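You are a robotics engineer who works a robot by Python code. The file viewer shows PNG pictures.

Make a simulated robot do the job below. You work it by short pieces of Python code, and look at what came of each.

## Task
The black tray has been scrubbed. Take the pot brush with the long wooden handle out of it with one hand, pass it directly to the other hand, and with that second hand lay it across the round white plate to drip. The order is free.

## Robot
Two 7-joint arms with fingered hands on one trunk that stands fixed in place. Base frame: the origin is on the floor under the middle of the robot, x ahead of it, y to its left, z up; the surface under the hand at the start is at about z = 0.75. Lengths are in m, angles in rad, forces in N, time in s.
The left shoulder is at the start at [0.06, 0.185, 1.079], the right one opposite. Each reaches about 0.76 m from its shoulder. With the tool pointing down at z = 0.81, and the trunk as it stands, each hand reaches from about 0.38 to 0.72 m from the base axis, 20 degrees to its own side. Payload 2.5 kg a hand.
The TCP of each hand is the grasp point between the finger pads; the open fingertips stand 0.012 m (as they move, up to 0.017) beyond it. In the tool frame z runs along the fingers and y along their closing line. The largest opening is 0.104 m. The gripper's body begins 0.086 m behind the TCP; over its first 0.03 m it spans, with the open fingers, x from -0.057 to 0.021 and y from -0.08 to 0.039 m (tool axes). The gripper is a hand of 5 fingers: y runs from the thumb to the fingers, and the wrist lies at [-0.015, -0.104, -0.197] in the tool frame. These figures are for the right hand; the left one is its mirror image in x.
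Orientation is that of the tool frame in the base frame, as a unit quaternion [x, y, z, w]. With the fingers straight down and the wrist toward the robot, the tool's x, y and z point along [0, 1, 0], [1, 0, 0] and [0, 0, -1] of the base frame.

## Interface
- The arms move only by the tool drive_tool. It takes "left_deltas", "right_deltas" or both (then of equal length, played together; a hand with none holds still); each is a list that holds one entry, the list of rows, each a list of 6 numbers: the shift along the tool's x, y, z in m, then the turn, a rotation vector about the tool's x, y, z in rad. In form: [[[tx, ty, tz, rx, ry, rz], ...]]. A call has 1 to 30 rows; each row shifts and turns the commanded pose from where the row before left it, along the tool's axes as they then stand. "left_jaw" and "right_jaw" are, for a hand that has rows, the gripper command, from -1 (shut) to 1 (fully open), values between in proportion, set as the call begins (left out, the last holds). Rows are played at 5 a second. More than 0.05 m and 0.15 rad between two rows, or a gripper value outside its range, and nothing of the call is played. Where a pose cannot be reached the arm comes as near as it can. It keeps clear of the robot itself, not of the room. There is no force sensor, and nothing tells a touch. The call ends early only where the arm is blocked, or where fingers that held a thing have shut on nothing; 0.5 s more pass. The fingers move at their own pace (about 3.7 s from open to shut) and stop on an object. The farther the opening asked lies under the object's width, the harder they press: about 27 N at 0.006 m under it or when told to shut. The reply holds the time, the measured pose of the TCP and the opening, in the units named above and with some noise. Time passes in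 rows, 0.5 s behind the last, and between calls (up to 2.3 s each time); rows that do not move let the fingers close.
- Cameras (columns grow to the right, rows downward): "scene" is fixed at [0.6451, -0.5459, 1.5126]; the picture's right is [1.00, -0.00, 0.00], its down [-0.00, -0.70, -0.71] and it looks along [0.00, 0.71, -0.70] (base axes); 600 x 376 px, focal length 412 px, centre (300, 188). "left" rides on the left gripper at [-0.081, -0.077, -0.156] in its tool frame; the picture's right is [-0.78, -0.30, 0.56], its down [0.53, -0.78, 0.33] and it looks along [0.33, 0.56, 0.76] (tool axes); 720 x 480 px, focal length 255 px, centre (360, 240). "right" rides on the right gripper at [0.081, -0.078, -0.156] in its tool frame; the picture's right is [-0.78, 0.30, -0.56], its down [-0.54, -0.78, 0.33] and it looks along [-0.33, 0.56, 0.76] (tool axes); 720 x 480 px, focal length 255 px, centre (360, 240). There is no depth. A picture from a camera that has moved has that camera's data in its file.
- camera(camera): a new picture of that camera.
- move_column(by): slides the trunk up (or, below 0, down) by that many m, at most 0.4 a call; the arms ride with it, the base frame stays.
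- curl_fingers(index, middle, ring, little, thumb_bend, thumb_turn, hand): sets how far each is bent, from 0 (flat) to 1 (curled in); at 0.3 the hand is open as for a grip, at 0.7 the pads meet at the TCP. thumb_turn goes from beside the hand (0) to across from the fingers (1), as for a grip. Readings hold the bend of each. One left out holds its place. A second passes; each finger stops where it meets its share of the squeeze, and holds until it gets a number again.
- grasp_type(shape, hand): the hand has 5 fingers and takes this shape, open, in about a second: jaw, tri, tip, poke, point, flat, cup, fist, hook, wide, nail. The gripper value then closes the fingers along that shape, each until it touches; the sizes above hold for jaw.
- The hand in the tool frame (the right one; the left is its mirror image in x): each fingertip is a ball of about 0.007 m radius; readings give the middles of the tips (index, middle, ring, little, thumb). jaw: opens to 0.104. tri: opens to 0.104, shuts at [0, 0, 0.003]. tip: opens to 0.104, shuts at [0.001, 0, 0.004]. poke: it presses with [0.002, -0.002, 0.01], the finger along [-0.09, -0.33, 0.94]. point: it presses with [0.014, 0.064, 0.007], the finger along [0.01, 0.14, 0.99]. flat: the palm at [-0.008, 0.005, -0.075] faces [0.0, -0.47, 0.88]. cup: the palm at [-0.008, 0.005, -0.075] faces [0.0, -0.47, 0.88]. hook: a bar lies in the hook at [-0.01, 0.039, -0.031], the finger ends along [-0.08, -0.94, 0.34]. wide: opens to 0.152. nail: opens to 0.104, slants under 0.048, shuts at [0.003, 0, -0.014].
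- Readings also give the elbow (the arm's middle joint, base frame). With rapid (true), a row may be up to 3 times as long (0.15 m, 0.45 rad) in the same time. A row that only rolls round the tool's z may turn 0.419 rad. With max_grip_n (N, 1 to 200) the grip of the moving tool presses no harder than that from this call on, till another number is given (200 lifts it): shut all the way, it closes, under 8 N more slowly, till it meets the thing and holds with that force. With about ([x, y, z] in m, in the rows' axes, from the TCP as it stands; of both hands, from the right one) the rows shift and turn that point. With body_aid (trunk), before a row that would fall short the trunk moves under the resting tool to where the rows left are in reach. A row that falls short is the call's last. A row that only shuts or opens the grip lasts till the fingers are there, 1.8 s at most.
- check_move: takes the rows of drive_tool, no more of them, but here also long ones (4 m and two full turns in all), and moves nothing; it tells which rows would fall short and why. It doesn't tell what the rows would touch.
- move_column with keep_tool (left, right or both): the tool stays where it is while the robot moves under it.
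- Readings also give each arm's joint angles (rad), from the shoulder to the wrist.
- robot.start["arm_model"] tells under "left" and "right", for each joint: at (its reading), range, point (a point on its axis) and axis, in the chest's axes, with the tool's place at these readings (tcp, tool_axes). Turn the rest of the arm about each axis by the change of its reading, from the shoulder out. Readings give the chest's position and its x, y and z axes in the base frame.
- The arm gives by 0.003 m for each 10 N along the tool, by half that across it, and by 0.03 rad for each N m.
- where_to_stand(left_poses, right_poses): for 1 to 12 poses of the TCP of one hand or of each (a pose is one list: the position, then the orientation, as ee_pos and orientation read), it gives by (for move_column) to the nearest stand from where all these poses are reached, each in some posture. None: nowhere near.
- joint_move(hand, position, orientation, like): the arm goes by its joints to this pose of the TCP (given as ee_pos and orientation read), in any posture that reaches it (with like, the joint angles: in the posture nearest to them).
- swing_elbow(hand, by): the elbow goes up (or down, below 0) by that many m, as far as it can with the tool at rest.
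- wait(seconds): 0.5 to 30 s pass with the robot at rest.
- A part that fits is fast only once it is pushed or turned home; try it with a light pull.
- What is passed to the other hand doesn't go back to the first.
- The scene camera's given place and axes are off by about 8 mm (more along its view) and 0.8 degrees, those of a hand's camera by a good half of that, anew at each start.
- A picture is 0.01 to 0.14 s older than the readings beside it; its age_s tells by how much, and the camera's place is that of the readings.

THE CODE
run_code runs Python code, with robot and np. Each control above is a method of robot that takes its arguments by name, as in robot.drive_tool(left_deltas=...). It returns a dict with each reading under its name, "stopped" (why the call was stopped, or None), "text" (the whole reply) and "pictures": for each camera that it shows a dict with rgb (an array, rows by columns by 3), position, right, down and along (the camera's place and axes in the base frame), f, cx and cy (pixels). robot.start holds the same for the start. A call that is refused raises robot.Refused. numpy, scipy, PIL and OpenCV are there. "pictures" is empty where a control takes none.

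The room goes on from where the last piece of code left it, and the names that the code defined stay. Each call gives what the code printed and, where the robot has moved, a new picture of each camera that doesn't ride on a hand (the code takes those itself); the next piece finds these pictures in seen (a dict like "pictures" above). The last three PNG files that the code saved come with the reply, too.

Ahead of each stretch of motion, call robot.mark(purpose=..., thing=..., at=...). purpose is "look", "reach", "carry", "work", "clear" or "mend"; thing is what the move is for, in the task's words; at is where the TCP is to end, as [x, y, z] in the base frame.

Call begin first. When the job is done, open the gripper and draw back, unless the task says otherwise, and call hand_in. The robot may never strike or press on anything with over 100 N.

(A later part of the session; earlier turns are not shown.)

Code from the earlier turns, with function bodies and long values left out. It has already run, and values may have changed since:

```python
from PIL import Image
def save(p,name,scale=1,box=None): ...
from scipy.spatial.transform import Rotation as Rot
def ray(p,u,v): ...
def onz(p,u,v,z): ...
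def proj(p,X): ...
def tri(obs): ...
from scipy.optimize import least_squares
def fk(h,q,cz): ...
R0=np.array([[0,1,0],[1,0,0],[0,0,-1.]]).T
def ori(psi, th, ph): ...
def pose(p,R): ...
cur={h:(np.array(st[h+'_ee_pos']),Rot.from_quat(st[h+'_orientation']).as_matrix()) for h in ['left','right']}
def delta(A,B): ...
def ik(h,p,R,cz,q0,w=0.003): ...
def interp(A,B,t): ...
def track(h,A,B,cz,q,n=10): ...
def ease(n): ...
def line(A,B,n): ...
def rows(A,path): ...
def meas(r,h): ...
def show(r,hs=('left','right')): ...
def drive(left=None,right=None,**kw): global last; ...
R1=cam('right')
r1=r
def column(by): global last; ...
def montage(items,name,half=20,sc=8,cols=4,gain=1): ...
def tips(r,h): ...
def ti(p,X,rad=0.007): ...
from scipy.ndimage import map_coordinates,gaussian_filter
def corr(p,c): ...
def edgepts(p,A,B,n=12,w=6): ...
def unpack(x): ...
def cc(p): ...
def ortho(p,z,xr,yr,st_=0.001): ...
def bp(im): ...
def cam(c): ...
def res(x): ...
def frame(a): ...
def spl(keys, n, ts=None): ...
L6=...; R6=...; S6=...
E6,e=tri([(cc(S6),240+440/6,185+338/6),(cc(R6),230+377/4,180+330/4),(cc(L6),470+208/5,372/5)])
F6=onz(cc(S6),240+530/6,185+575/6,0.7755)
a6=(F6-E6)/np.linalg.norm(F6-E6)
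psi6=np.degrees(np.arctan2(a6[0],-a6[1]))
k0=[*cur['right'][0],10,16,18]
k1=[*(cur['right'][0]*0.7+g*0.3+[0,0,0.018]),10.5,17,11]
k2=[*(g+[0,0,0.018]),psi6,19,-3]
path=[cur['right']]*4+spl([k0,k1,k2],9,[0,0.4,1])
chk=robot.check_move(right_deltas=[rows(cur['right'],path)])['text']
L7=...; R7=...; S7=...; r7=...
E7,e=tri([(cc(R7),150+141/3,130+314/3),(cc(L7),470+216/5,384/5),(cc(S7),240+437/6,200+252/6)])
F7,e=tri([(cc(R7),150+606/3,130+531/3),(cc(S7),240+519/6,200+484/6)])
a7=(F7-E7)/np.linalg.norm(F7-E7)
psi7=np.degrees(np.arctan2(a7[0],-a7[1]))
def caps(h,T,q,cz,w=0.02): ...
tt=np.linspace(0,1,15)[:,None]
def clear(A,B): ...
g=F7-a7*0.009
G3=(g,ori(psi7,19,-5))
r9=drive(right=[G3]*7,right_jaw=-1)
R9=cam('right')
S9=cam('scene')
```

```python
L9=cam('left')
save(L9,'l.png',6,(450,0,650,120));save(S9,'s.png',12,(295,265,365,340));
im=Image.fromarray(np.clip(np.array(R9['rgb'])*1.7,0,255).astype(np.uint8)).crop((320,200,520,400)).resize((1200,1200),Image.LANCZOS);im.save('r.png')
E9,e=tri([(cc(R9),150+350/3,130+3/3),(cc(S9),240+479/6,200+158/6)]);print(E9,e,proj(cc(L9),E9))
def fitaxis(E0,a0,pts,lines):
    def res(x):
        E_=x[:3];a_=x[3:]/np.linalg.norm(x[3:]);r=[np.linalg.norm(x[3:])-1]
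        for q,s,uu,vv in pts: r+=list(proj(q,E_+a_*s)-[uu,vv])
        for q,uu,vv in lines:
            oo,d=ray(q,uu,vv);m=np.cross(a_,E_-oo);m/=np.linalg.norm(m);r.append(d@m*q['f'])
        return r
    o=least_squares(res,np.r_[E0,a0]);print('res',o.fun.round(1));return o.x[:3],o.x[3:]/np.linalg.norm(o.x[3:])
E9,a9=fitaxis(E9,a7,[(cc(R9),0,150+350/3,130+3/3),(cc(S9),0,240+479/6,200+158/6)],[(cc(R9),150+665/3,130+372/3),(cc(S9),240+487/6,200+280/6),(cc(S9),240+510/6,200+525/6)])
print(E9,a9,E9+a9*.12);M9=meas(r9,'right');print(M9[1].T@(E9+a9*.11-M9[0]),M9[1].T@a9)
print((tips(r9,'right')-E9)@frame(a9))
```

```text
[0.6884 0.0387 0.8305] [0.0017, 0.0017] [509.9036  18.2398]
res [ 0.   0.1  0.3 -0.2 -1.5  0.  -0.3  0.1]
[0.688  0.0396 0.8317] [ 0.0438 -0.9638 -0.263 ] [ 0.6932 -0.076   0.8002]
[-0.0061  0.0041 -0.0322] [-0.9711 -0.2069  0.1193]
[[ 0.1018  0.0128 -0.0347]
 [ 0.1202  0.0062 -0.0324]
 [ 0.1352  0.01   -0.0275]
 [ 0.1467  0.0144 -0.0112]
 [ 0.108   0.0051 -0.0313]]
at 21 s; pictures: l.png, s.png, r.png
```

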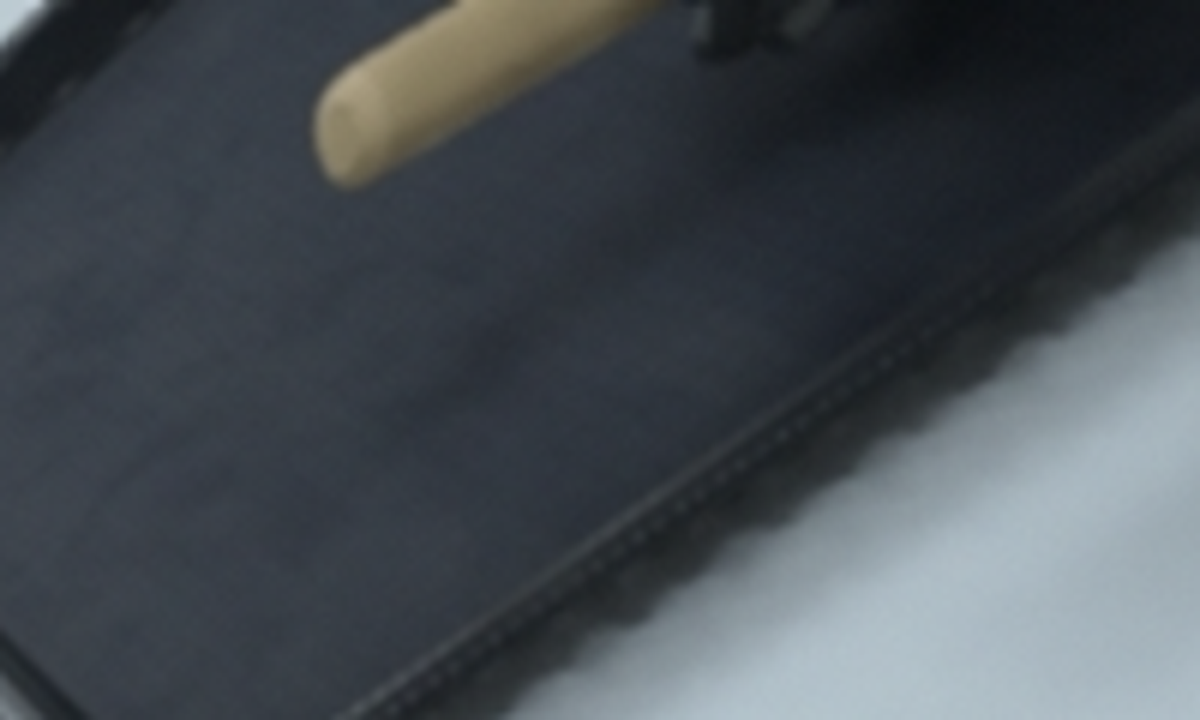

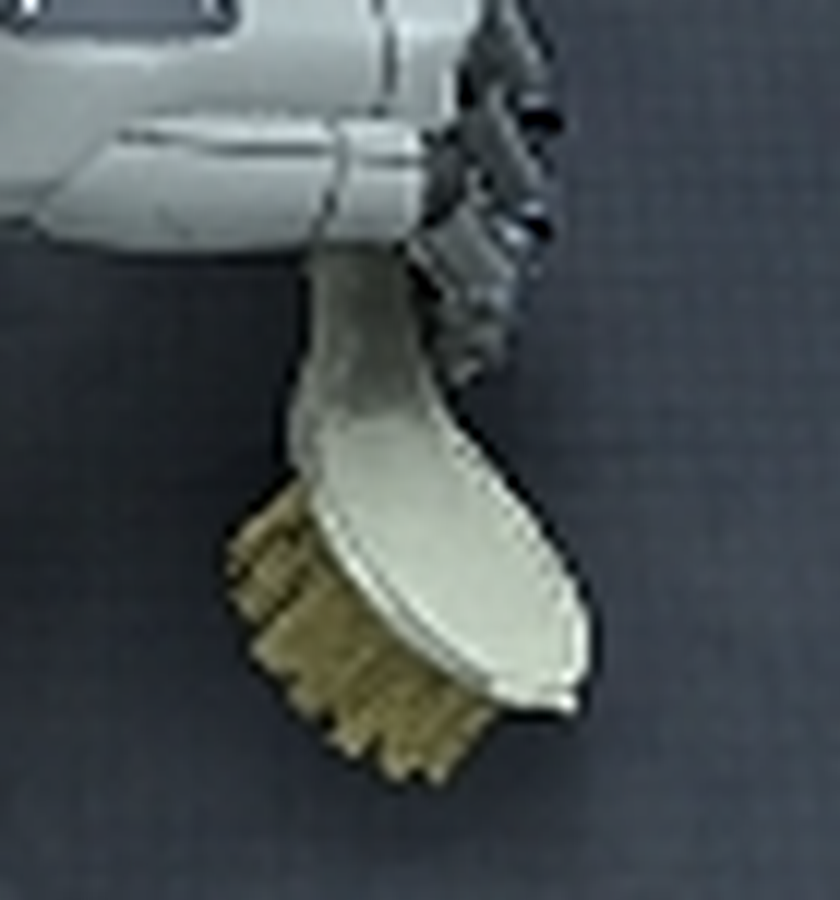

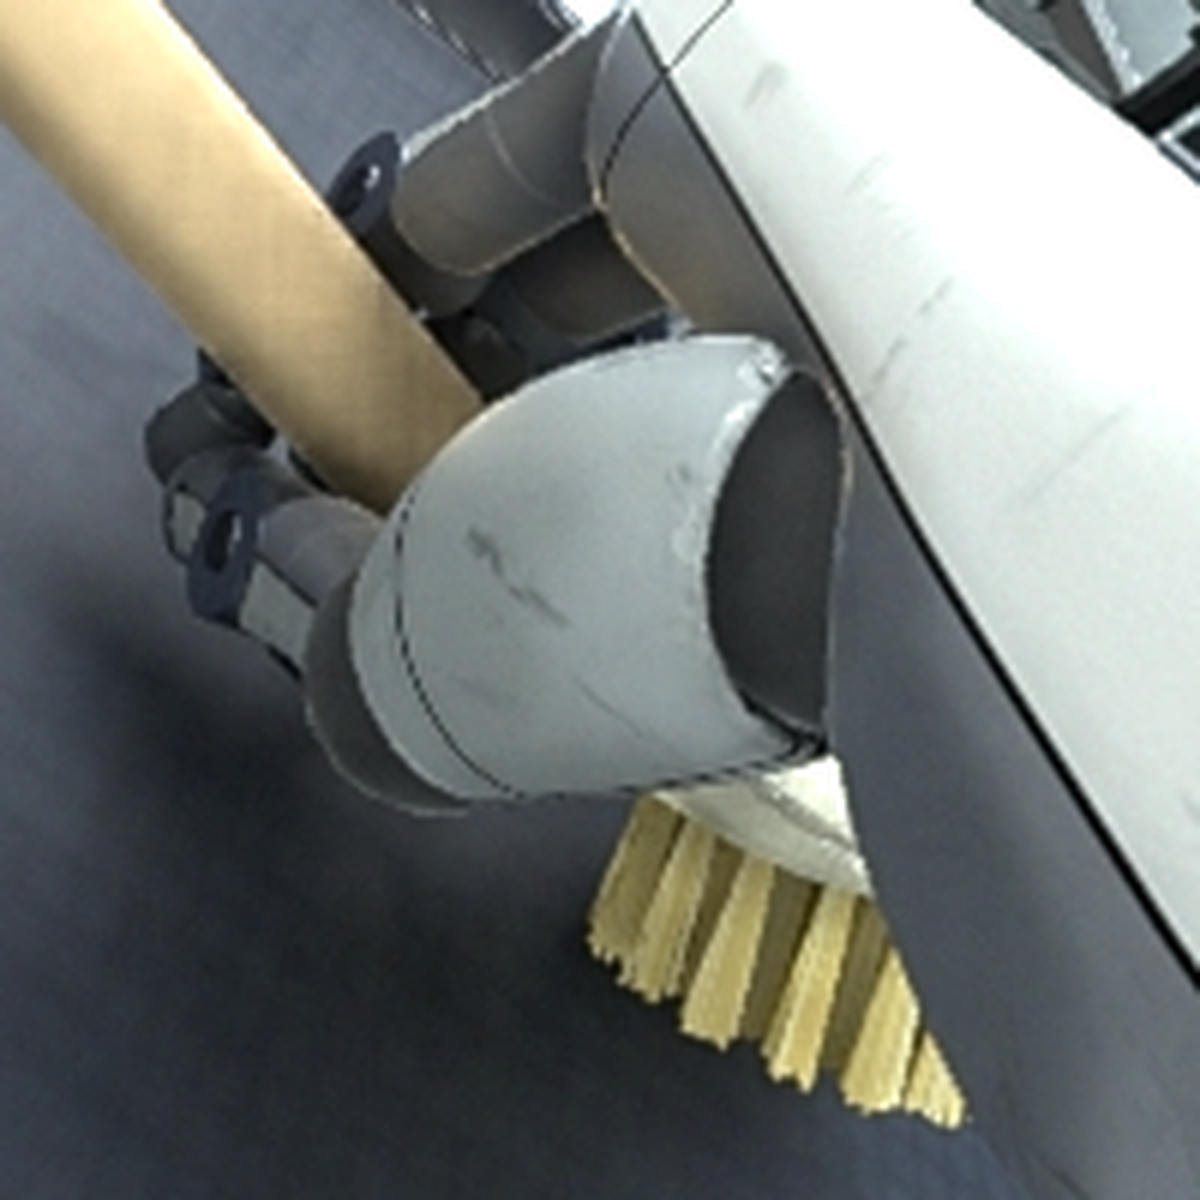

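```python
robot.mark(purpose='mend',thing='pot brush',at=list(map(float,cur['right'][0])))
last=r10=robot.curl_fingers(ring=0.95,little=0.95,hand='right');show(last,['right']);print(last['text'][:300])
R10=cam('right');S10=cam('scene');L10=cam('left')
def bright(p,g=1.5): q=dict(p);q['rgb']=np.clip(255*(np.array(p['rgb'])/255.)**(1/g),0,255);return q
save(bright(R10),'r.png',2.5,(150,30,600,430));save(bright(S10),'s.png',6,(240,190,440,340));save(L10,'l.png',6,(450,0,650,120))
```

```text
t 22.4 stopped None chest [0.0001, -0.0007, 0.9592]
right [ 0.6974 -0.0564  0.7717] err [-0.0004  0.     -0.0001] [-0.0004 -0.0008 -0.0011] w 0.0 bend [0.7, 0.72, 0.82, 0.83, 0.72, 1.0] q [1.312, 0.291, -1.162, 0.949, 0.789, -0.768, 0.571] elbow [0.3174, -0.2417, 0.899]
  tips [[0.0059, 0.0081, 0.0036], [-0.0113, -0.0012, 0.0016], [-0.0233, -0.0201, -0.0195], [-0.0322, -0.0157, -0.0306], [0.0006, 0.0004, 0.0]]
time: 22.4
left_ee_pos: [0.4372, 0.3018, 0.9232]
left_orientation: [0.707, 0.707, 0.0, 0.0]
left_width: 0.1038
left_shape: jaw
left_bend: [0.3, 0.3, 0.3, 0.3, 0.3, 0.97]
left_fingertips: [[-0.0058, 0.0578, 0.0038], [0.0108, 0.0596, 0.0043], [0.0275, 0.0598, 0.0004], [0.0434, 0.0575, -0.019], [0.001,
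at 22 s; pictures: scene, r.png, s.png, l.png
```

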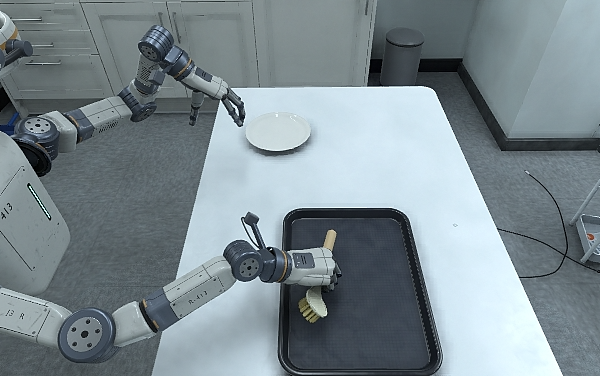

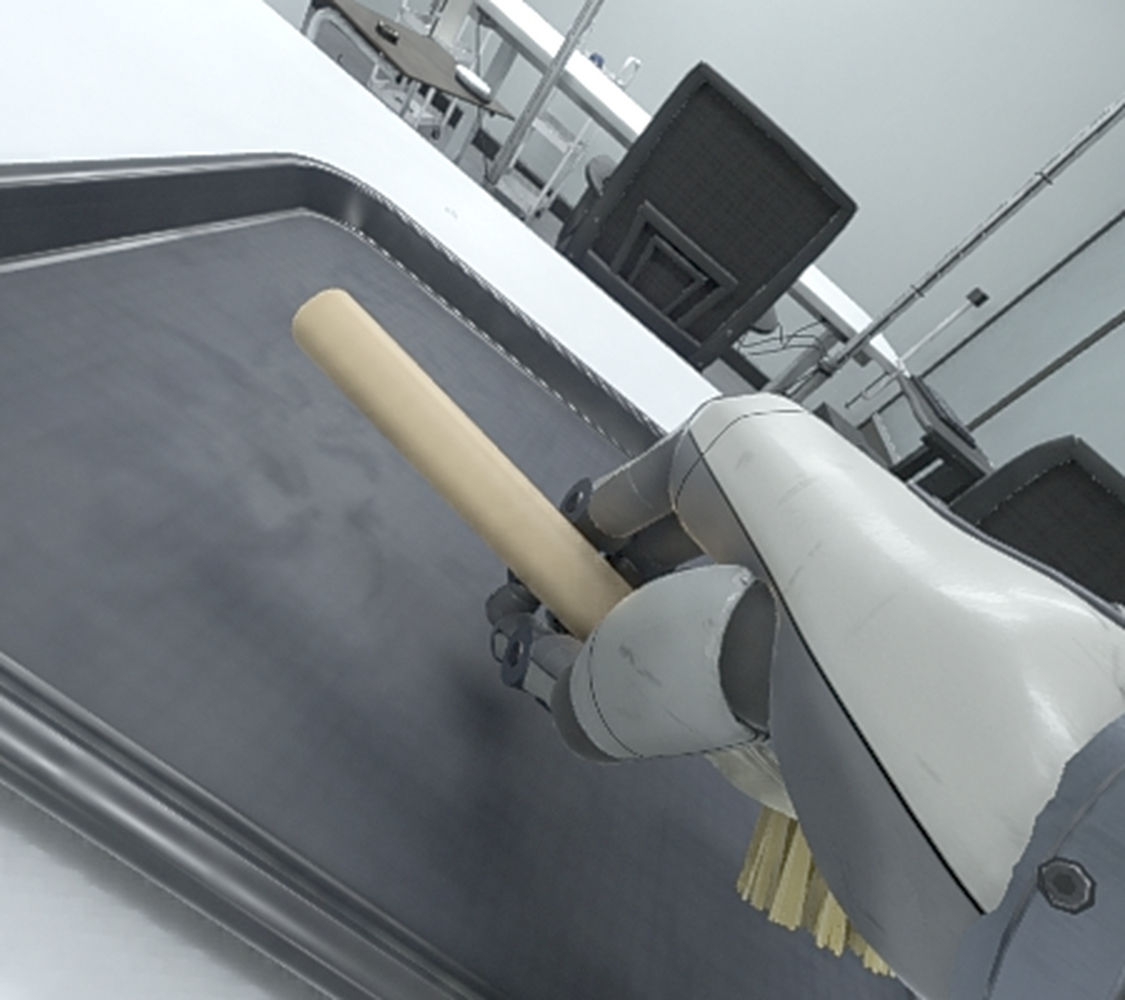

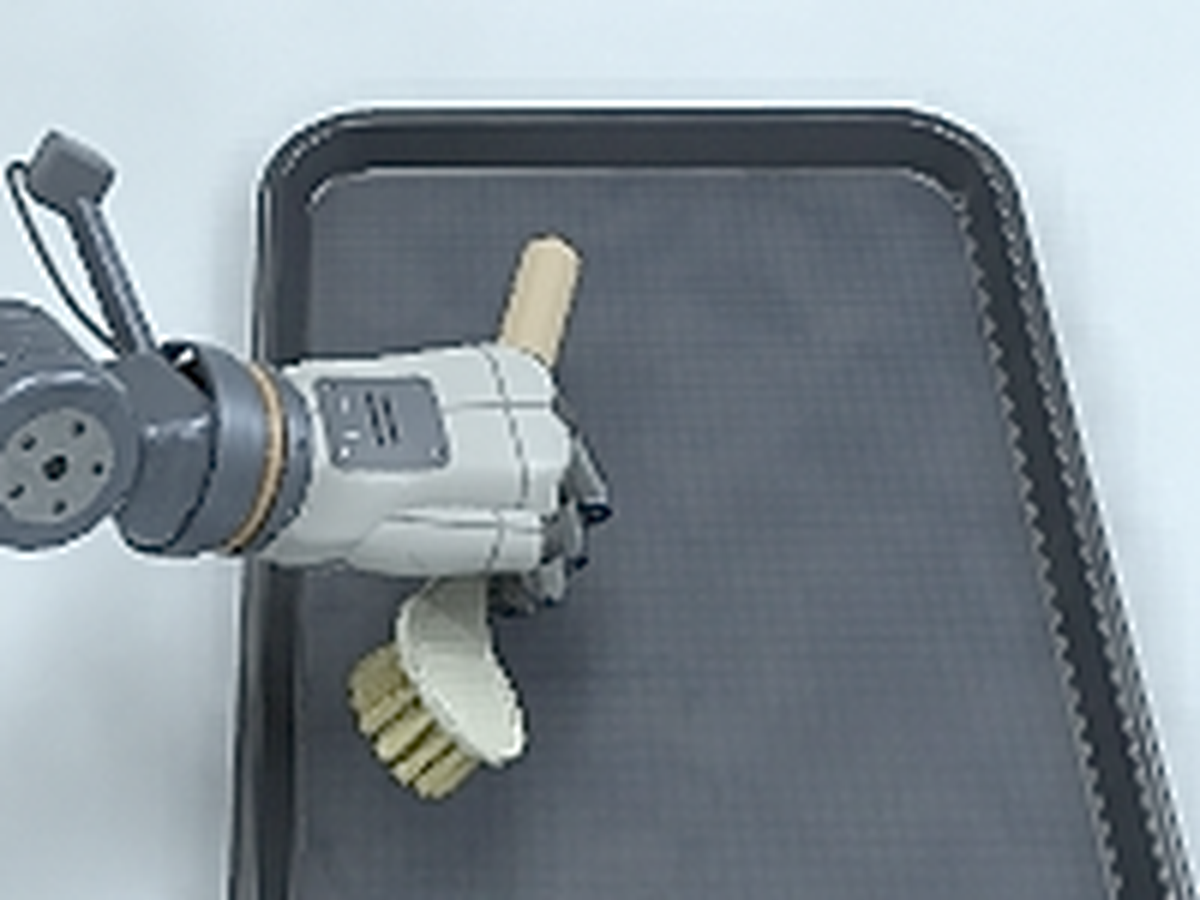

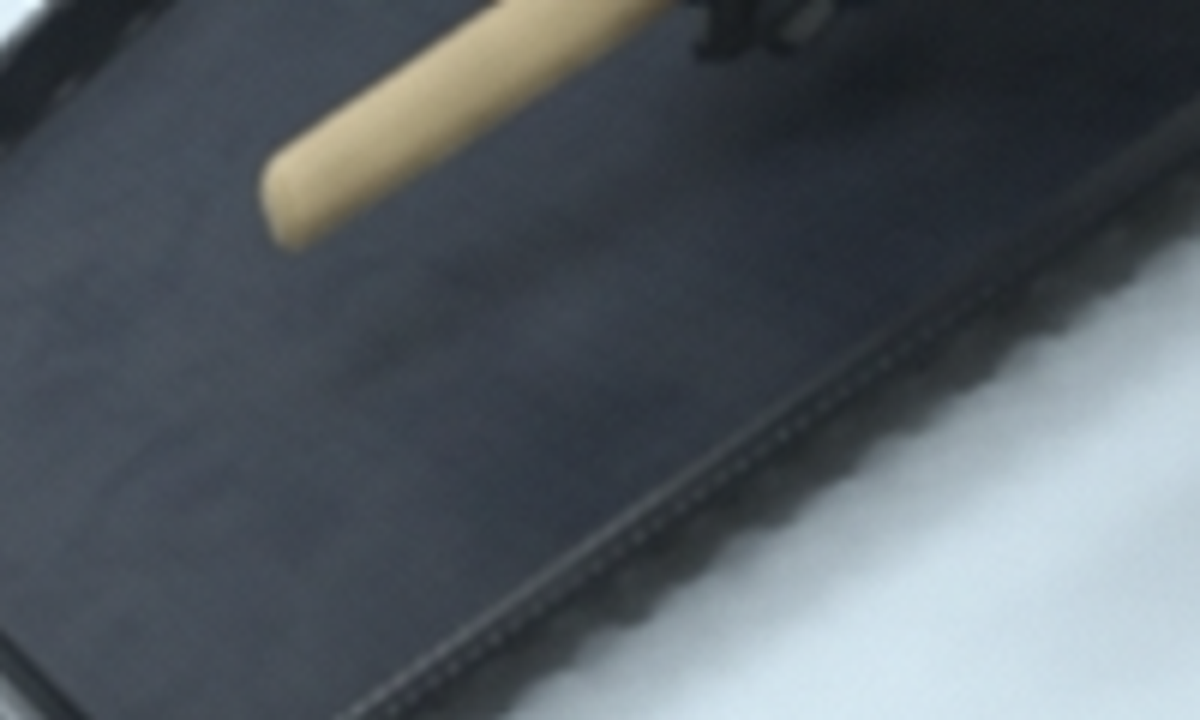

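```python
c=robot.check_move(right_deltas=[[[0,0,0,0,0,0]]])
print((np.array(c['right fingertips at the last pose, as now bent (base frame)'])-cur['right'][0])@cur['right'][1])
R11=cam('right');S11=cam('scene');L11=cam('left')
save(bright(R11),'r.png',2.5,(150,30,600,430));save(bright(S11),'s.png',6,(240,190,440,340));save(L11,'l.png',6,(450,0,650,120))
```

```text
[[ 0.0067  0.0078  0.0042]
 [-0.011  -0.0007  0.0017]
 [-0.0224 -0.0198 -0.0431]
 [-0.0318 -0.0167 -0.0524]
 [ 0.0014  0.0005  0.0001]]
at 24 s; pictures: scene, r.png, s.png, l.png
```

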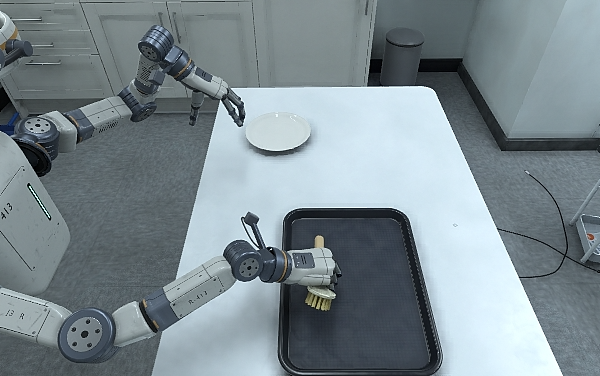

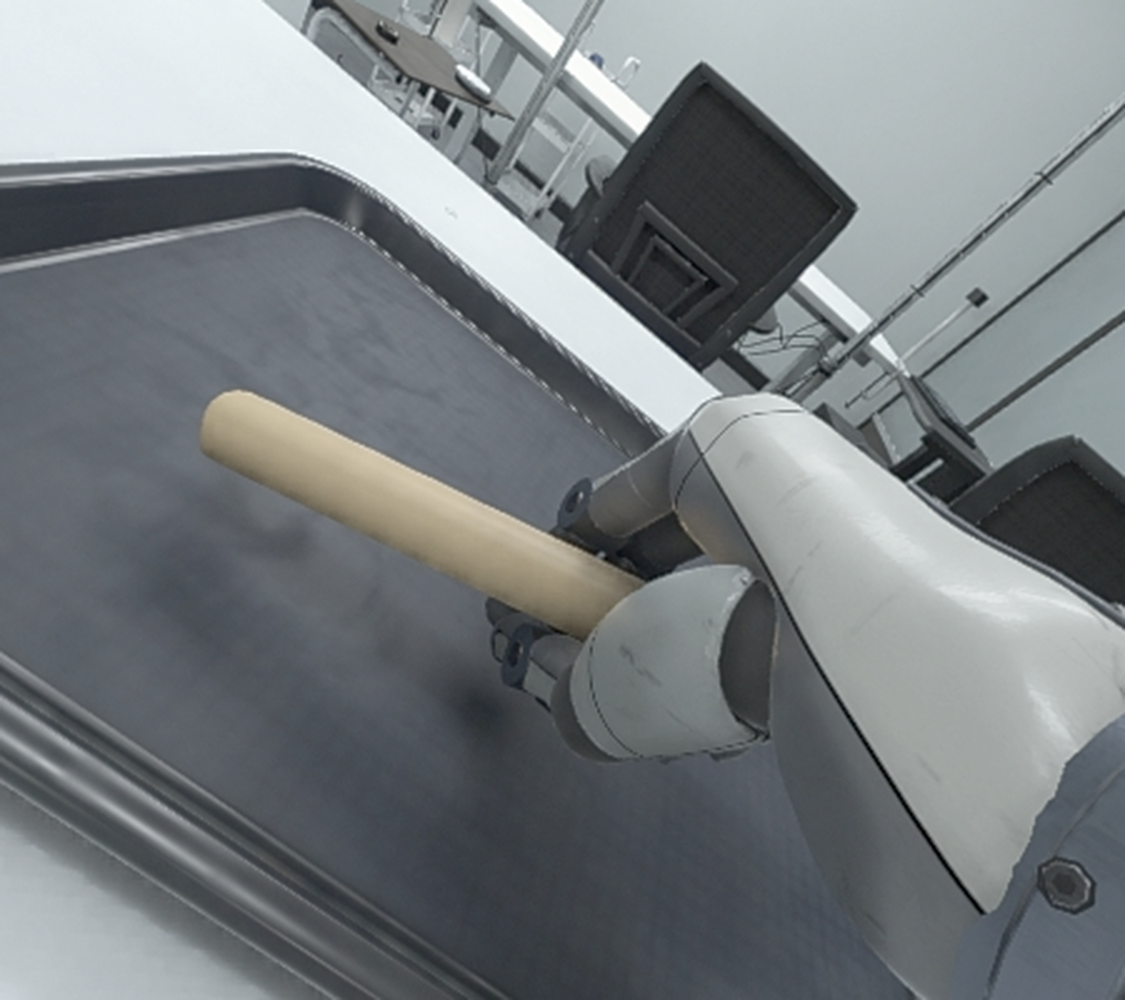

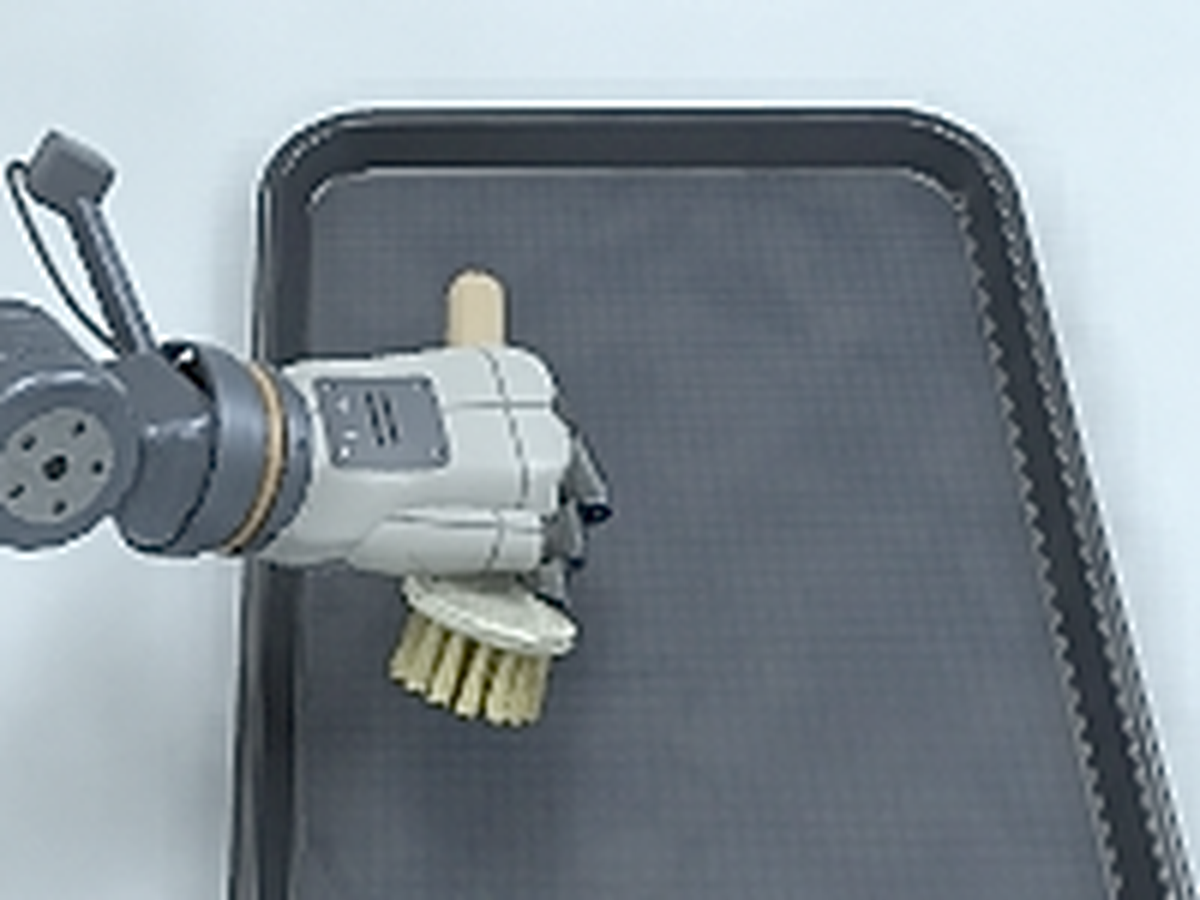

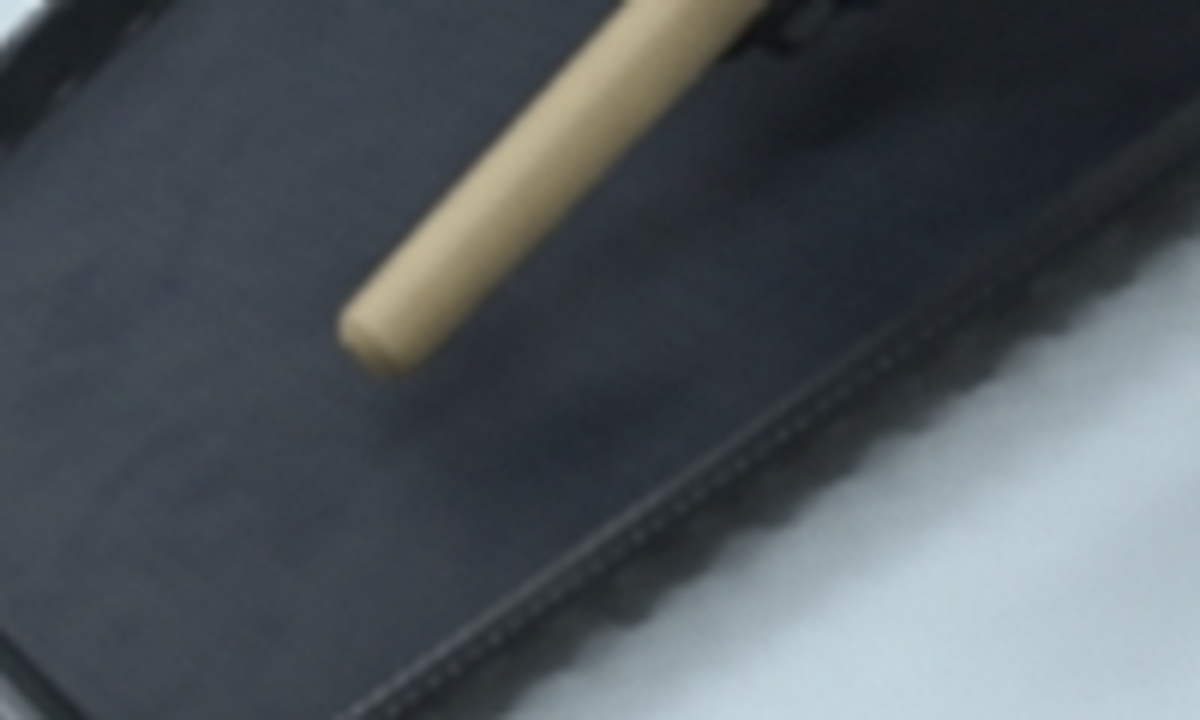

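```python
pts=[(cc(R11),0,150+221/2.5,30+423/2.5),(cc(S11),0,240+475/6,190+287/6),(cc(L11),0,450+370/6,352/6)]
E11,e=tri([(q,u,v) for q,s,u,v in pts]);print(E11,e)
E11,a11=fitaxis(E11,a7,pts,[(cc(R11),150+520/2.5,30+564/2.5),(cc(L11),450+690/6,8/6),(cc(S11),240+478/6,190+345/6),(cc(S11),240+483/6,190+615/6)])
print(E11,a11);M=meas(r10,'right')
for s in (0,.05,.1,.11,.12,.135,.15): print(s,M[1].T@(E11+a11*s-M[0]))
tp=np.array(c['right fingertips at the last pose, as now bent (base frame)'])
print((tp-E11)@frame(a11))
print(onz(cc(S11),240+503/6,190+632/6,(E11+a11*.22+frame(a11)[:,2]*.023)[2]),E11+a11*.22+frame(a11)[:,2]*.023)
save(bright(R11,2),'r.png',7,(320,200,470,350))
```

```text
[0.6884 0.0425 0.78  ] [0.0022, 0.002, 0.0016]
res [-0.  -1.   0.1  0.8  1.7 -0.2 -1.4  0.2 -0.9 -0.4  0.1]
[0.6903 0.0415 0.7785] [-0.0434 -0.9508  0.3067]
0 [0.0974 0.012  0.0059]
0.05 [ 0.0529  0.007  -0.0162]
0.1 [ 0.0083  0.002  -0.0383]
0.11 [-0.0006  0.001  -0.0427]
0.12 [-0.0095 -0.0001 -0.0472]
0.135 [-0.0229 -0.0016 -0.0538]
0.15 [-0.0363 -0.0031 -0.0604]
[[ 0.0821  0.0188 -0.0343]
 [ 0.0998  0.0147 -0.0421]
 [ 0.1318 -0.0134 -0.0156]
 [ 0.1439 -0.0109 -0.0101]
 [ 0.0894  0.0121 -0.0356]]
[ 0.6866 -0.1566  0.8678] [ 0.6811 -0.1607  0.8678]
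at 24 s; pictures: r.png
```

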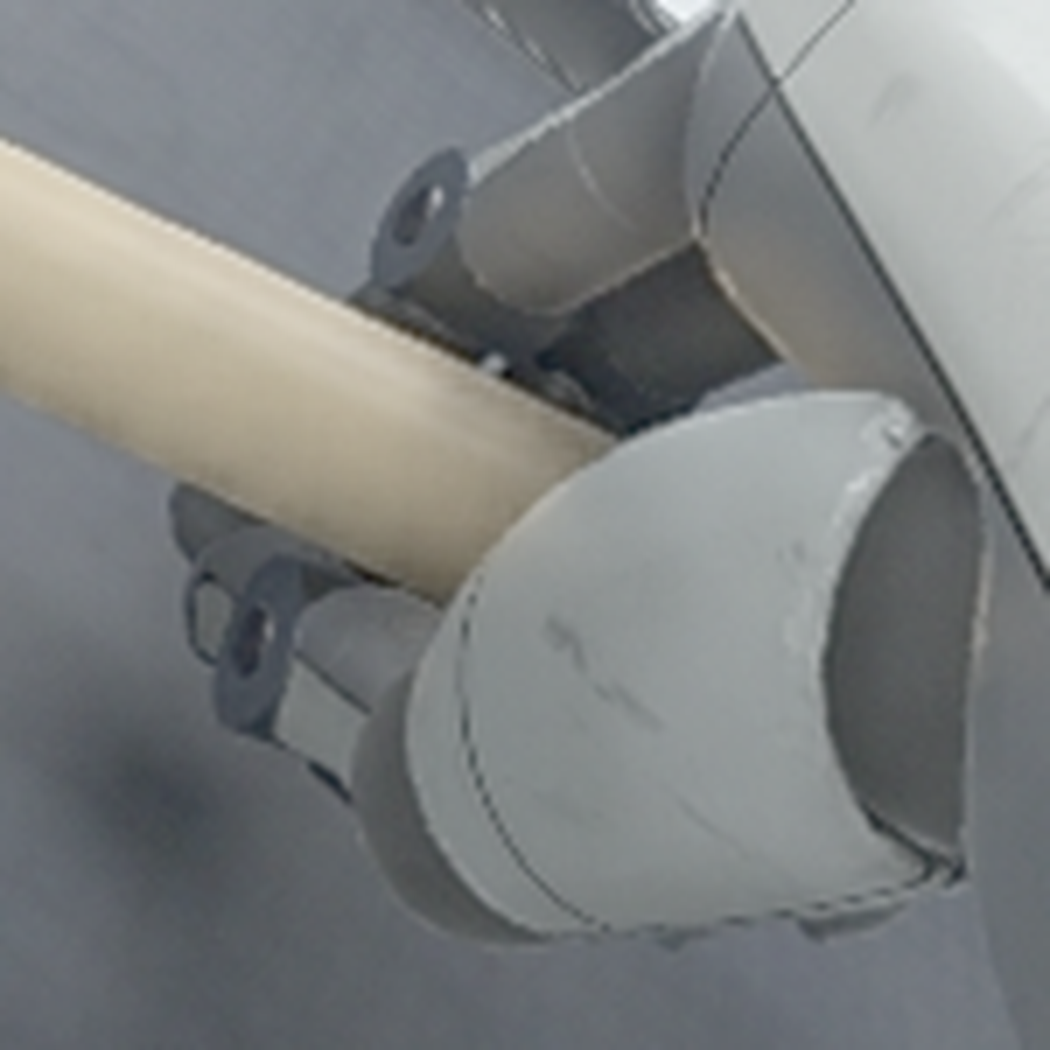

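```python
Et=M[1].T@(E11-M[0]);at=M[1].T@a11
def onplane_tool(p,M,u,v,x):
    oo,d=ray(cc(p),u,v);oo=M[1].T@(oo-M[0]);d=M[1].T@d;return oo+d*(x-oo[0])/d[0]
print('PIP',onplane_tool(R11,M,379.7,230.7,0.02),'DIP',onplane_tool(R9,M,354,260,0.016),'thumbIP',onplane_tool(R11,M,356.4,292.3,0.01),'MCP',onplane_tool(R11,M,425,215,0.022))
print('open .53 PIP',onplane_tool(R1,meas(r1,'right'),387,215.5,0.02),'DIP',onplane_tool(R1,meas(r1,'right'),367.5,235,0.016))
# roll of the head from the scene picture
q=cc(S11)
for roll in (0,10,15,20,25,30):
    B=frame(a11)@Rot.from_euler('x',-roll,degrees=True).as_matrix()
    print(roll,[((proj(q,E11+B@np.array(v))-[240,190])*6).round() for v in ([.19,-.028,.008],[.19,.028,.008],[.22,0,.023],[.222,0,-.008])])
```

```text
PIP [ 0.02    0.0183 -0.0453] DIP [ 0.016   0.0087 -0.0168] thumbIP [ 0.01  -0.014 -0.024] MCP [ 0.022   0.0075 -0.0857]
open .53 PIP [ 0.02    0.0321 -0.0426] DIP [ 0.016   0.0299 -0.0167]
0 [array([393., 613.]), array([574., 619.]), array([485., 644.]), array([482., 729.])]
10 [array([399., 601.]), array([576., 631.]), array([498., 646.]), array([478., 728.])]
15 [array([403., 596.]), array([576., 638.]), array([505., 647.]), array([475., 728.])]
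20 [array([408., 591.]), array([575., 644.]), array([511., 649.]), array([473., 727.])]
25 [array([413., 586.]), array([574., 650.]), array([518., 651.]), array([471., 726.])]
30 [array([419., 581.]), array([572., 656.]), array([523., 653.]), array([469., 725.])]
at 24 s; pictures: none, as the robot has not moved
```

```python
Bt=M[1].T@frame(a11)@Rot.from_euler('x',-17,degrees=True).as_matrix()   # brush axes (a,n,u) in the right tool frame
def brushR(yaw,pitch,roll):
    aa=np.array([np.sin(np.radians(yaw))*np.cos(np.radians(pitch)),-np.cos(np.radians(yaw))*np.cos(np.radians(pitch)),np.sin(np.radians(pitch))])
    return frame(aa)@Rot.from_euler('x',-roll,degrees=True).as_matrix()
B0=brushR(0,0,0)
def right_for(Ew,Bw): R=Bw@Bt.T;return Ew-R@Et,R
def left_for(Ew,Bw,s,th,ph,off=(0,-0.003,-0.054)):
    R=Bw@B0.T@ori(0,th,ph);return Ew+Bw[:,0]*s-R@np.array(off),R
def angles(R):
    e=Rot.from_matrix(R0.T@R).as_euler('ZYX',degrees=True);return np.round([-e[0],-e[2],-e[1]],1)
cz=0.959
for x,y,z,yaw,pitch,roll,thL in [(0.55,0.10,0.87,0,5,0,0),(0.55,0.10,0.87,0,5,0,-8),(0.55,0.10,0.87,0,10,5,-5),(0.56,0.12,0.88,10,10,0,-5),(0.56,0.08,0.88,0,10,0,-5)]:
    Bw=brushR(yaw,pitch,roll);Ew=np.array([x,y,z])-Bw[:,0]*0.052
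    HR=right_for(Ew,Bw);HL=left_for(Ew,Bw,0.052,thL,3)
    qR,e1=track('right',cur['right'],HR,cz,r10['right_joint angles'],5)
    qL,e2=track('left',cur['left'],HL,cz,r10['left_joint angles'],5)
    print(HR[0],angles(HR[1]),HL[0],angles(HL[1]),qR.round(2),qL.round(2),round(e1,4),round(e2,4),fk('right',qR,cz)[2][3],fk('left',qL,cz)[2][3]);print('   ',clear(caps('right',HR,qR,cz,0.0),caps('left',HL,qL,cz,0.066))[:10])
```

```text
[0.5717 0.0588 0.8421] [ 21.   39.  -12.1] [0.553  0.0925 0.8165] [-0. -0.  8.] [ 1.05  0.38 -1.06  1.8   0.16 -0.98  1.14] [ 1.12  0.42 -0.7   1.62  0.7  -1.65  0.75] 0.0 0.0 [ 0.2877 -0.2688  0.839 ] [0.293 0.284 0.863]
    [(0.007, 'ix1', 'palm1'), (0.009, 'ix2', 'palm1'), (0.011, 'ix1', 'ix1'), (0.012, 'ix2', 'ix1'), (0.019, 'ix2', 'ix2'), (0.023, 'palm1', 'palm1'), (0.023, 'th1', 'th1'), (0.025, 'th2', 'ix2'), (0.027, 'palm1', 'th1'), (0.029, 'th2', 'ix1')]
[0.5717 0.0588 0.8421] [ 21.   39.  -12.1] [0.5455 0.0925 0.8166] [-0. -8.  8.] [ 1.05  0.38 -1.06  1.8   0.16 -0.98  1.14] [ 1.19  0.38 -0.7   1.49  0.8  -1.73  0.7 ] 0.0 0.0 [ 0.2877 -0.2688  0.839 ] [0.3021 0.2743 0.8773]
    [(0.007, 'ix1', 'palm1'), (0.008, 'ix2', 'palm1'), (0.01, 'ix2', 'ix1'), (0.011, 'ix1', 'ix1'), (0.017, 'ix2', 'ix2'), (0.022, 'th2', 'ix2'), (0.024, 'palm1', 'palm1'), (0.025, 'th2', 'ix1'), (0.026, 'palm1', 'th1'), (0.026, 'th1', 'th1')]
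[0.5689 0.0562 0.8441] [19.1 32.5 -9.1] [0.5436 0.0879 0.8177] [  0.3 -10.1  13. ] [ 1.17  0.37 -1.11  1.77  0.32 -1.1   1.09] [ 1.17  0.39 -0.65  1.46  0.86 -1.71  0.71] 0.0 0.0 [ 0.3012 -0.2657  0.8663] [0.3004 0.2758 0.8739]
    [(0.007, 'ix1', 'palm1'), (0.009, 'ix2', 'palm1'), (0.011, 'ix1', 'ix1'), (0.011, 'ix2', 'ix1'), (0.018, 'ix2', 'ix2'), (0.023, 'th2', 'ix2'), (0.024, 'palm1', 'palm1'), (0.025, 'th1', 'th1'), (0.026, 'palm1', 'th1'), (0.026, 'th2', 'ix1')]
[0.5889 0.0809 0.8558] [30.7 37.2 -7.4] [0.5604 0.1077 0.8273] [10. -5. 13.] [ 1.18  0.35 -1.1   1.62  0.44 -0.81  0.88] [ 1.16  0.42 -0.65  1.53  0.73 -1.7   0.86] 0.0 0.0 [ 0.3038 -0.2608  0.8691] [0.2971 0.2832 0.8727]
    [(0.007, 'ix1', 'palm1'), (0.009, 'ix2', 'palm1'), (0.011, 'ix1', 'ix1'), (0.011, 'ix2', 'ix1'), (0.018, 'ix2', 'ix2'), (0.023, 'th2', 'ix2'), (0.024, 'palm1', 'palm1'), (0.025, 'th1', 'th1'), (0.026, 'palm1', 'th1'), (0.026, 'th2', 'ix1')]
[0.5817 0.0365 0.8558] [20.7 37.2 -7.4] [0.5583 0.0678 0.8273] [-0. -5. 13.] [ 1.14  0.43 -1.08  1.78  0.28 -1.    1.05] [ 1.18  0.34 -0.68  1.47  0.79 -1.66  0.74] 0.0 0.0 [ 0.2936 -0.2818  0.8623] [0.3052 0.2643 0.876 ]
    [(0.007, 'ix1', 'palm1'), (0.009, 'ix2', 'palm1'), (0.011, 'ix1', 'ix1'), (0.011, 'ix2', 'ix1'), (0.018, 'ix2', 'ix2'), (0.023, 'th2', 'ix2'), (0.024, 'palm1', 'palm1'), (0.025, 'th1', 'th1'), (0.026, 'palm1', 'th1'), (0.026, 'th2', 'ix1')]
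at 24 s; pictures: none, as the robot has not moved
```

```python
last=r12=robot.curl_fingers(thumb_bend=0.77,hand='right');show(last,['right'])
R12=cam('right');S12=cam('scene');L12=cam('left')
save(bright(R12),'r.png',2.5,(150,30,600,430));save(bright(S12),'s.png',6,(240,190,440,340));save(L12,'l.png',6,(450,0,650,120))
```

```text
t 25.2 stopped None chest [0.0001, -0.0007, 0.9592]
right [ 0.6974 -0.0564  0.7717] err [-0.0004  0.     -0.0001] [-0.0004 -0.0008 -0.0011] w 0.0 bend [0.7, 0.72, 0.95, 0.95, 0.72, 1.0] q [1.312, 0.291, -1.162, 0.949, 0.789, -0.768, 0.571] elbow [0.3174, -0.2417, 0.899]
  tips [[0.0059, 0.0081, 0.0036], [-0.0113, -0.0012, 0.0016], [-0.0242, -0.0158, -0.0544], [-0.0337, -0.014, -0.0595], [0.0011, -0.0015, -0.0005]]
at 25 s; pictures: scene, r.png, s.png, l.png
```

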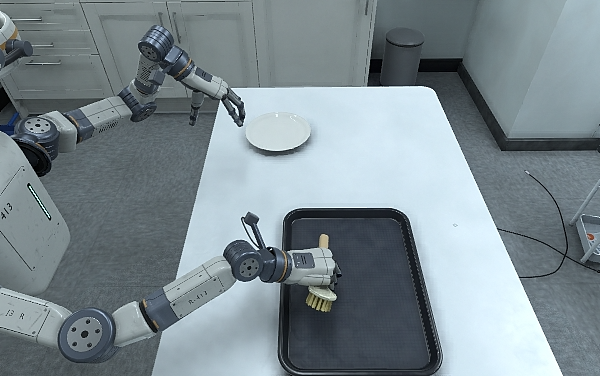

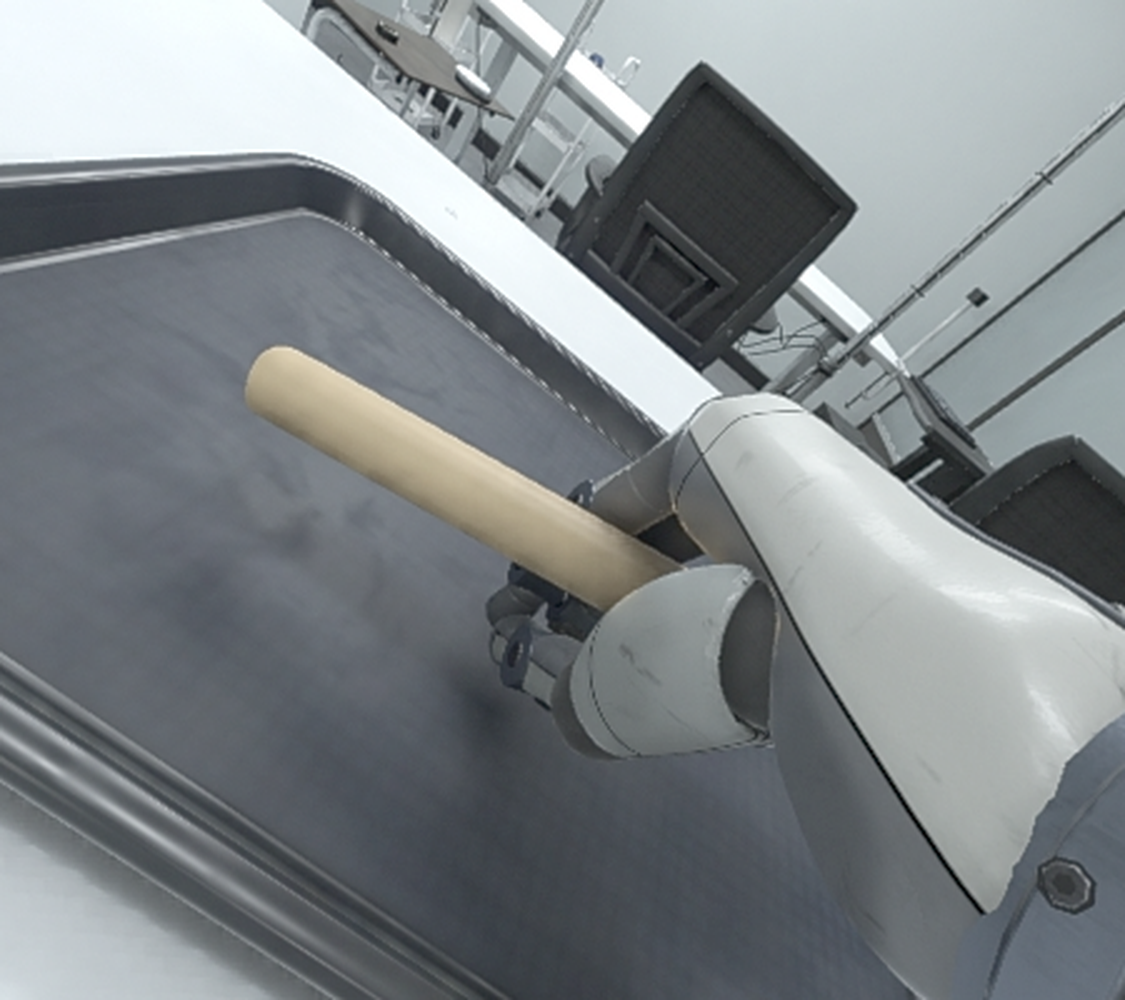

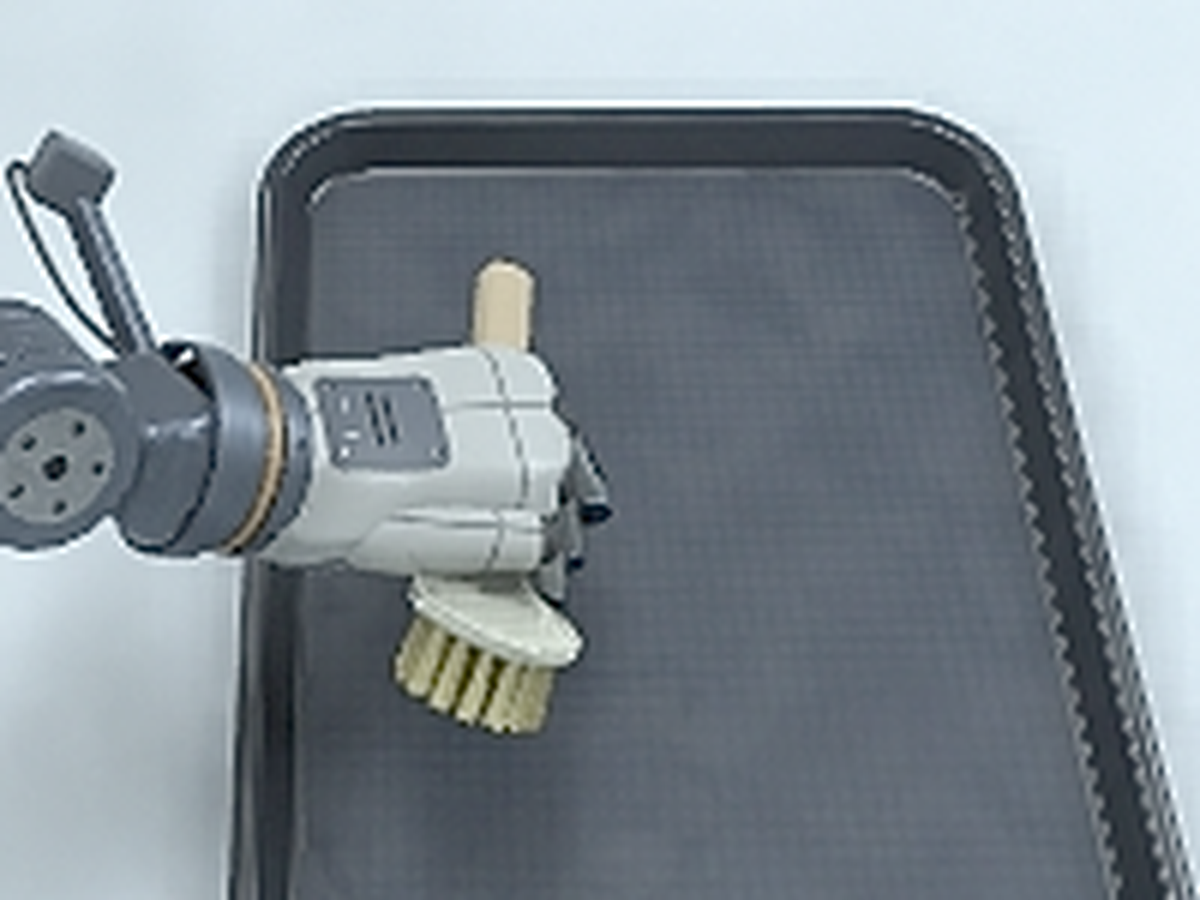

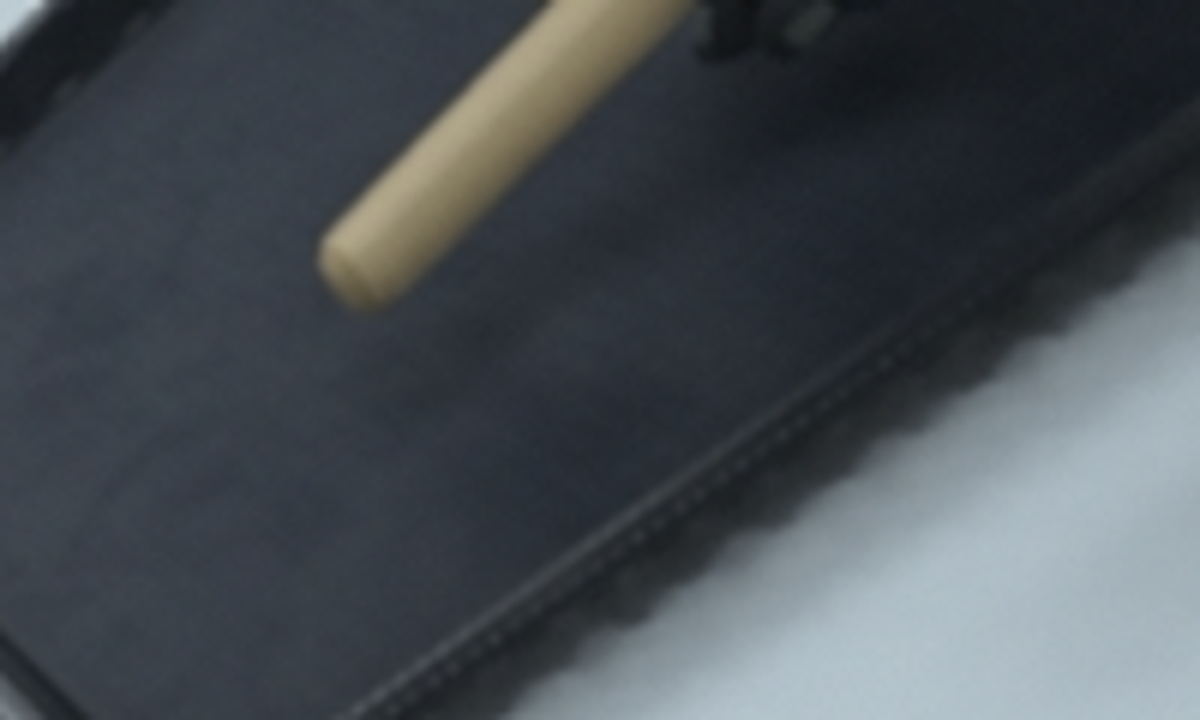

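```python
c=robot.check_move(right_deltas=[[[0,0,0,0,0,0]]])
print((np.array(c['right fingertips at the last pose, as now bent (base frame)'])-cur['right'][0])@cur['right'][1])
R13=cam('right');S13=cam('scene');L13=cam('left')
def woodmask(p):
    im=gaussian_filter(np.array(p['rgb']).astype(float),(0.6,0.6,0));r_,g_,b_=im[...,0],im[...,1],im[...,2]
    return ((r_-b_)/(r_+b_+10)>0.09)&(r_>g_*1.02)
for A_,B_ in ((R12,R13),(S12,S13),(L12,L13)):
    m1,m2=woodmask(A_),woodmask(B_);print(m1.sum(),(m1^m2).sum())
pts=[(cc(R12),0,150+268/2.5,30+380/2.5),(cc(S12),0,240+504/6,190+277/6),(cc(L12),0,450+345/6,280/6)]
E12,a12=fitaxis(E11,a11,pts,[(cc(R12),150+560/2.5,30+541/2.5),(cc(L12),450+618/6,8/6),(cc(S12),240+501/6,190+345/6),(cc(S12),240+488/6,190+625/6)])
print(E12,a12)
for s in (0,.05,.1,.11,.12,.135,.15): print(s,M[1].T@(E12+a12*s-M[0]))
print((tips(r12,'right')-E12)@frame(a12))
for roll in (15,20,25,30):
    B=frame(a12)@Rot.from_euler('x',-roll,degrees=True).as_matrix()
    print(roll,[((proj(q,E12+B@np.array(v))-[240,190])*6).round() for v in ([.19,-.028,.008],[.19,.028,.008],[.22,0,.023],[.222,0,-.008])])
save(bright(R13),'r.png',2.5,(150,30,600,430))
```

```text
[[ 0.0067  0.0078  0.0042]
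 [-0.011  -0.0007  0.0017]
 [-0.0235 -0.0153 -0.0544]
 [-0.0335 -0.0145 -0.0571]
 [ 0.0016 -0.0005 -0.0002]]
11789 3771
314 62
7297 681
res [ 0.  -1.   0.4  0.7  0.7 -0.2 -1.4  0.2 -1.1 -0.6  0.2]
[0.7006 0.0391 0.7906] [-0.0933 -0.9607  0.2614]
0 [ 0.0941  0.0252 -0.0028]
0.05 [ 0.0494  0.017  -0.0236]
0.1 [ 0.0046  0.0088 -0.0443]
0.11 [-0.0043  0.0072 -0.0485]
0.12 [-0.0133  0.0055 -0.0527]
0.135 [-0.0267  0.0031 -0.0589]
0.15 [-0.0401  0.0006 -0.0651]
[[ 0.079   0.0127 -0.0412]
 [ 0.0968  0.0088 -0.0487]
 [ 0.134  -0.0166 -0.0102]
 [ 0.1443 -0.0136 -0.0083]
 [ 0.0866  0.0042 -0.0429]]
15 [array([407., 600.]), array([580., 648.]), array([505., 660.]), array([473., 737.])]
20 [array([411., 595.]), array([579., 654.]), array([511., 662.]), array([471., 736.])]
25 [array([417., 590.]), array([578., 660.]), array([517., 665.]), array([469., 735.])]
30 [array([423., 586.]), array([576., 666.]), array([523., 667.]), array([467., 734.])]
at 26 s; pictures: scene, r.png
```

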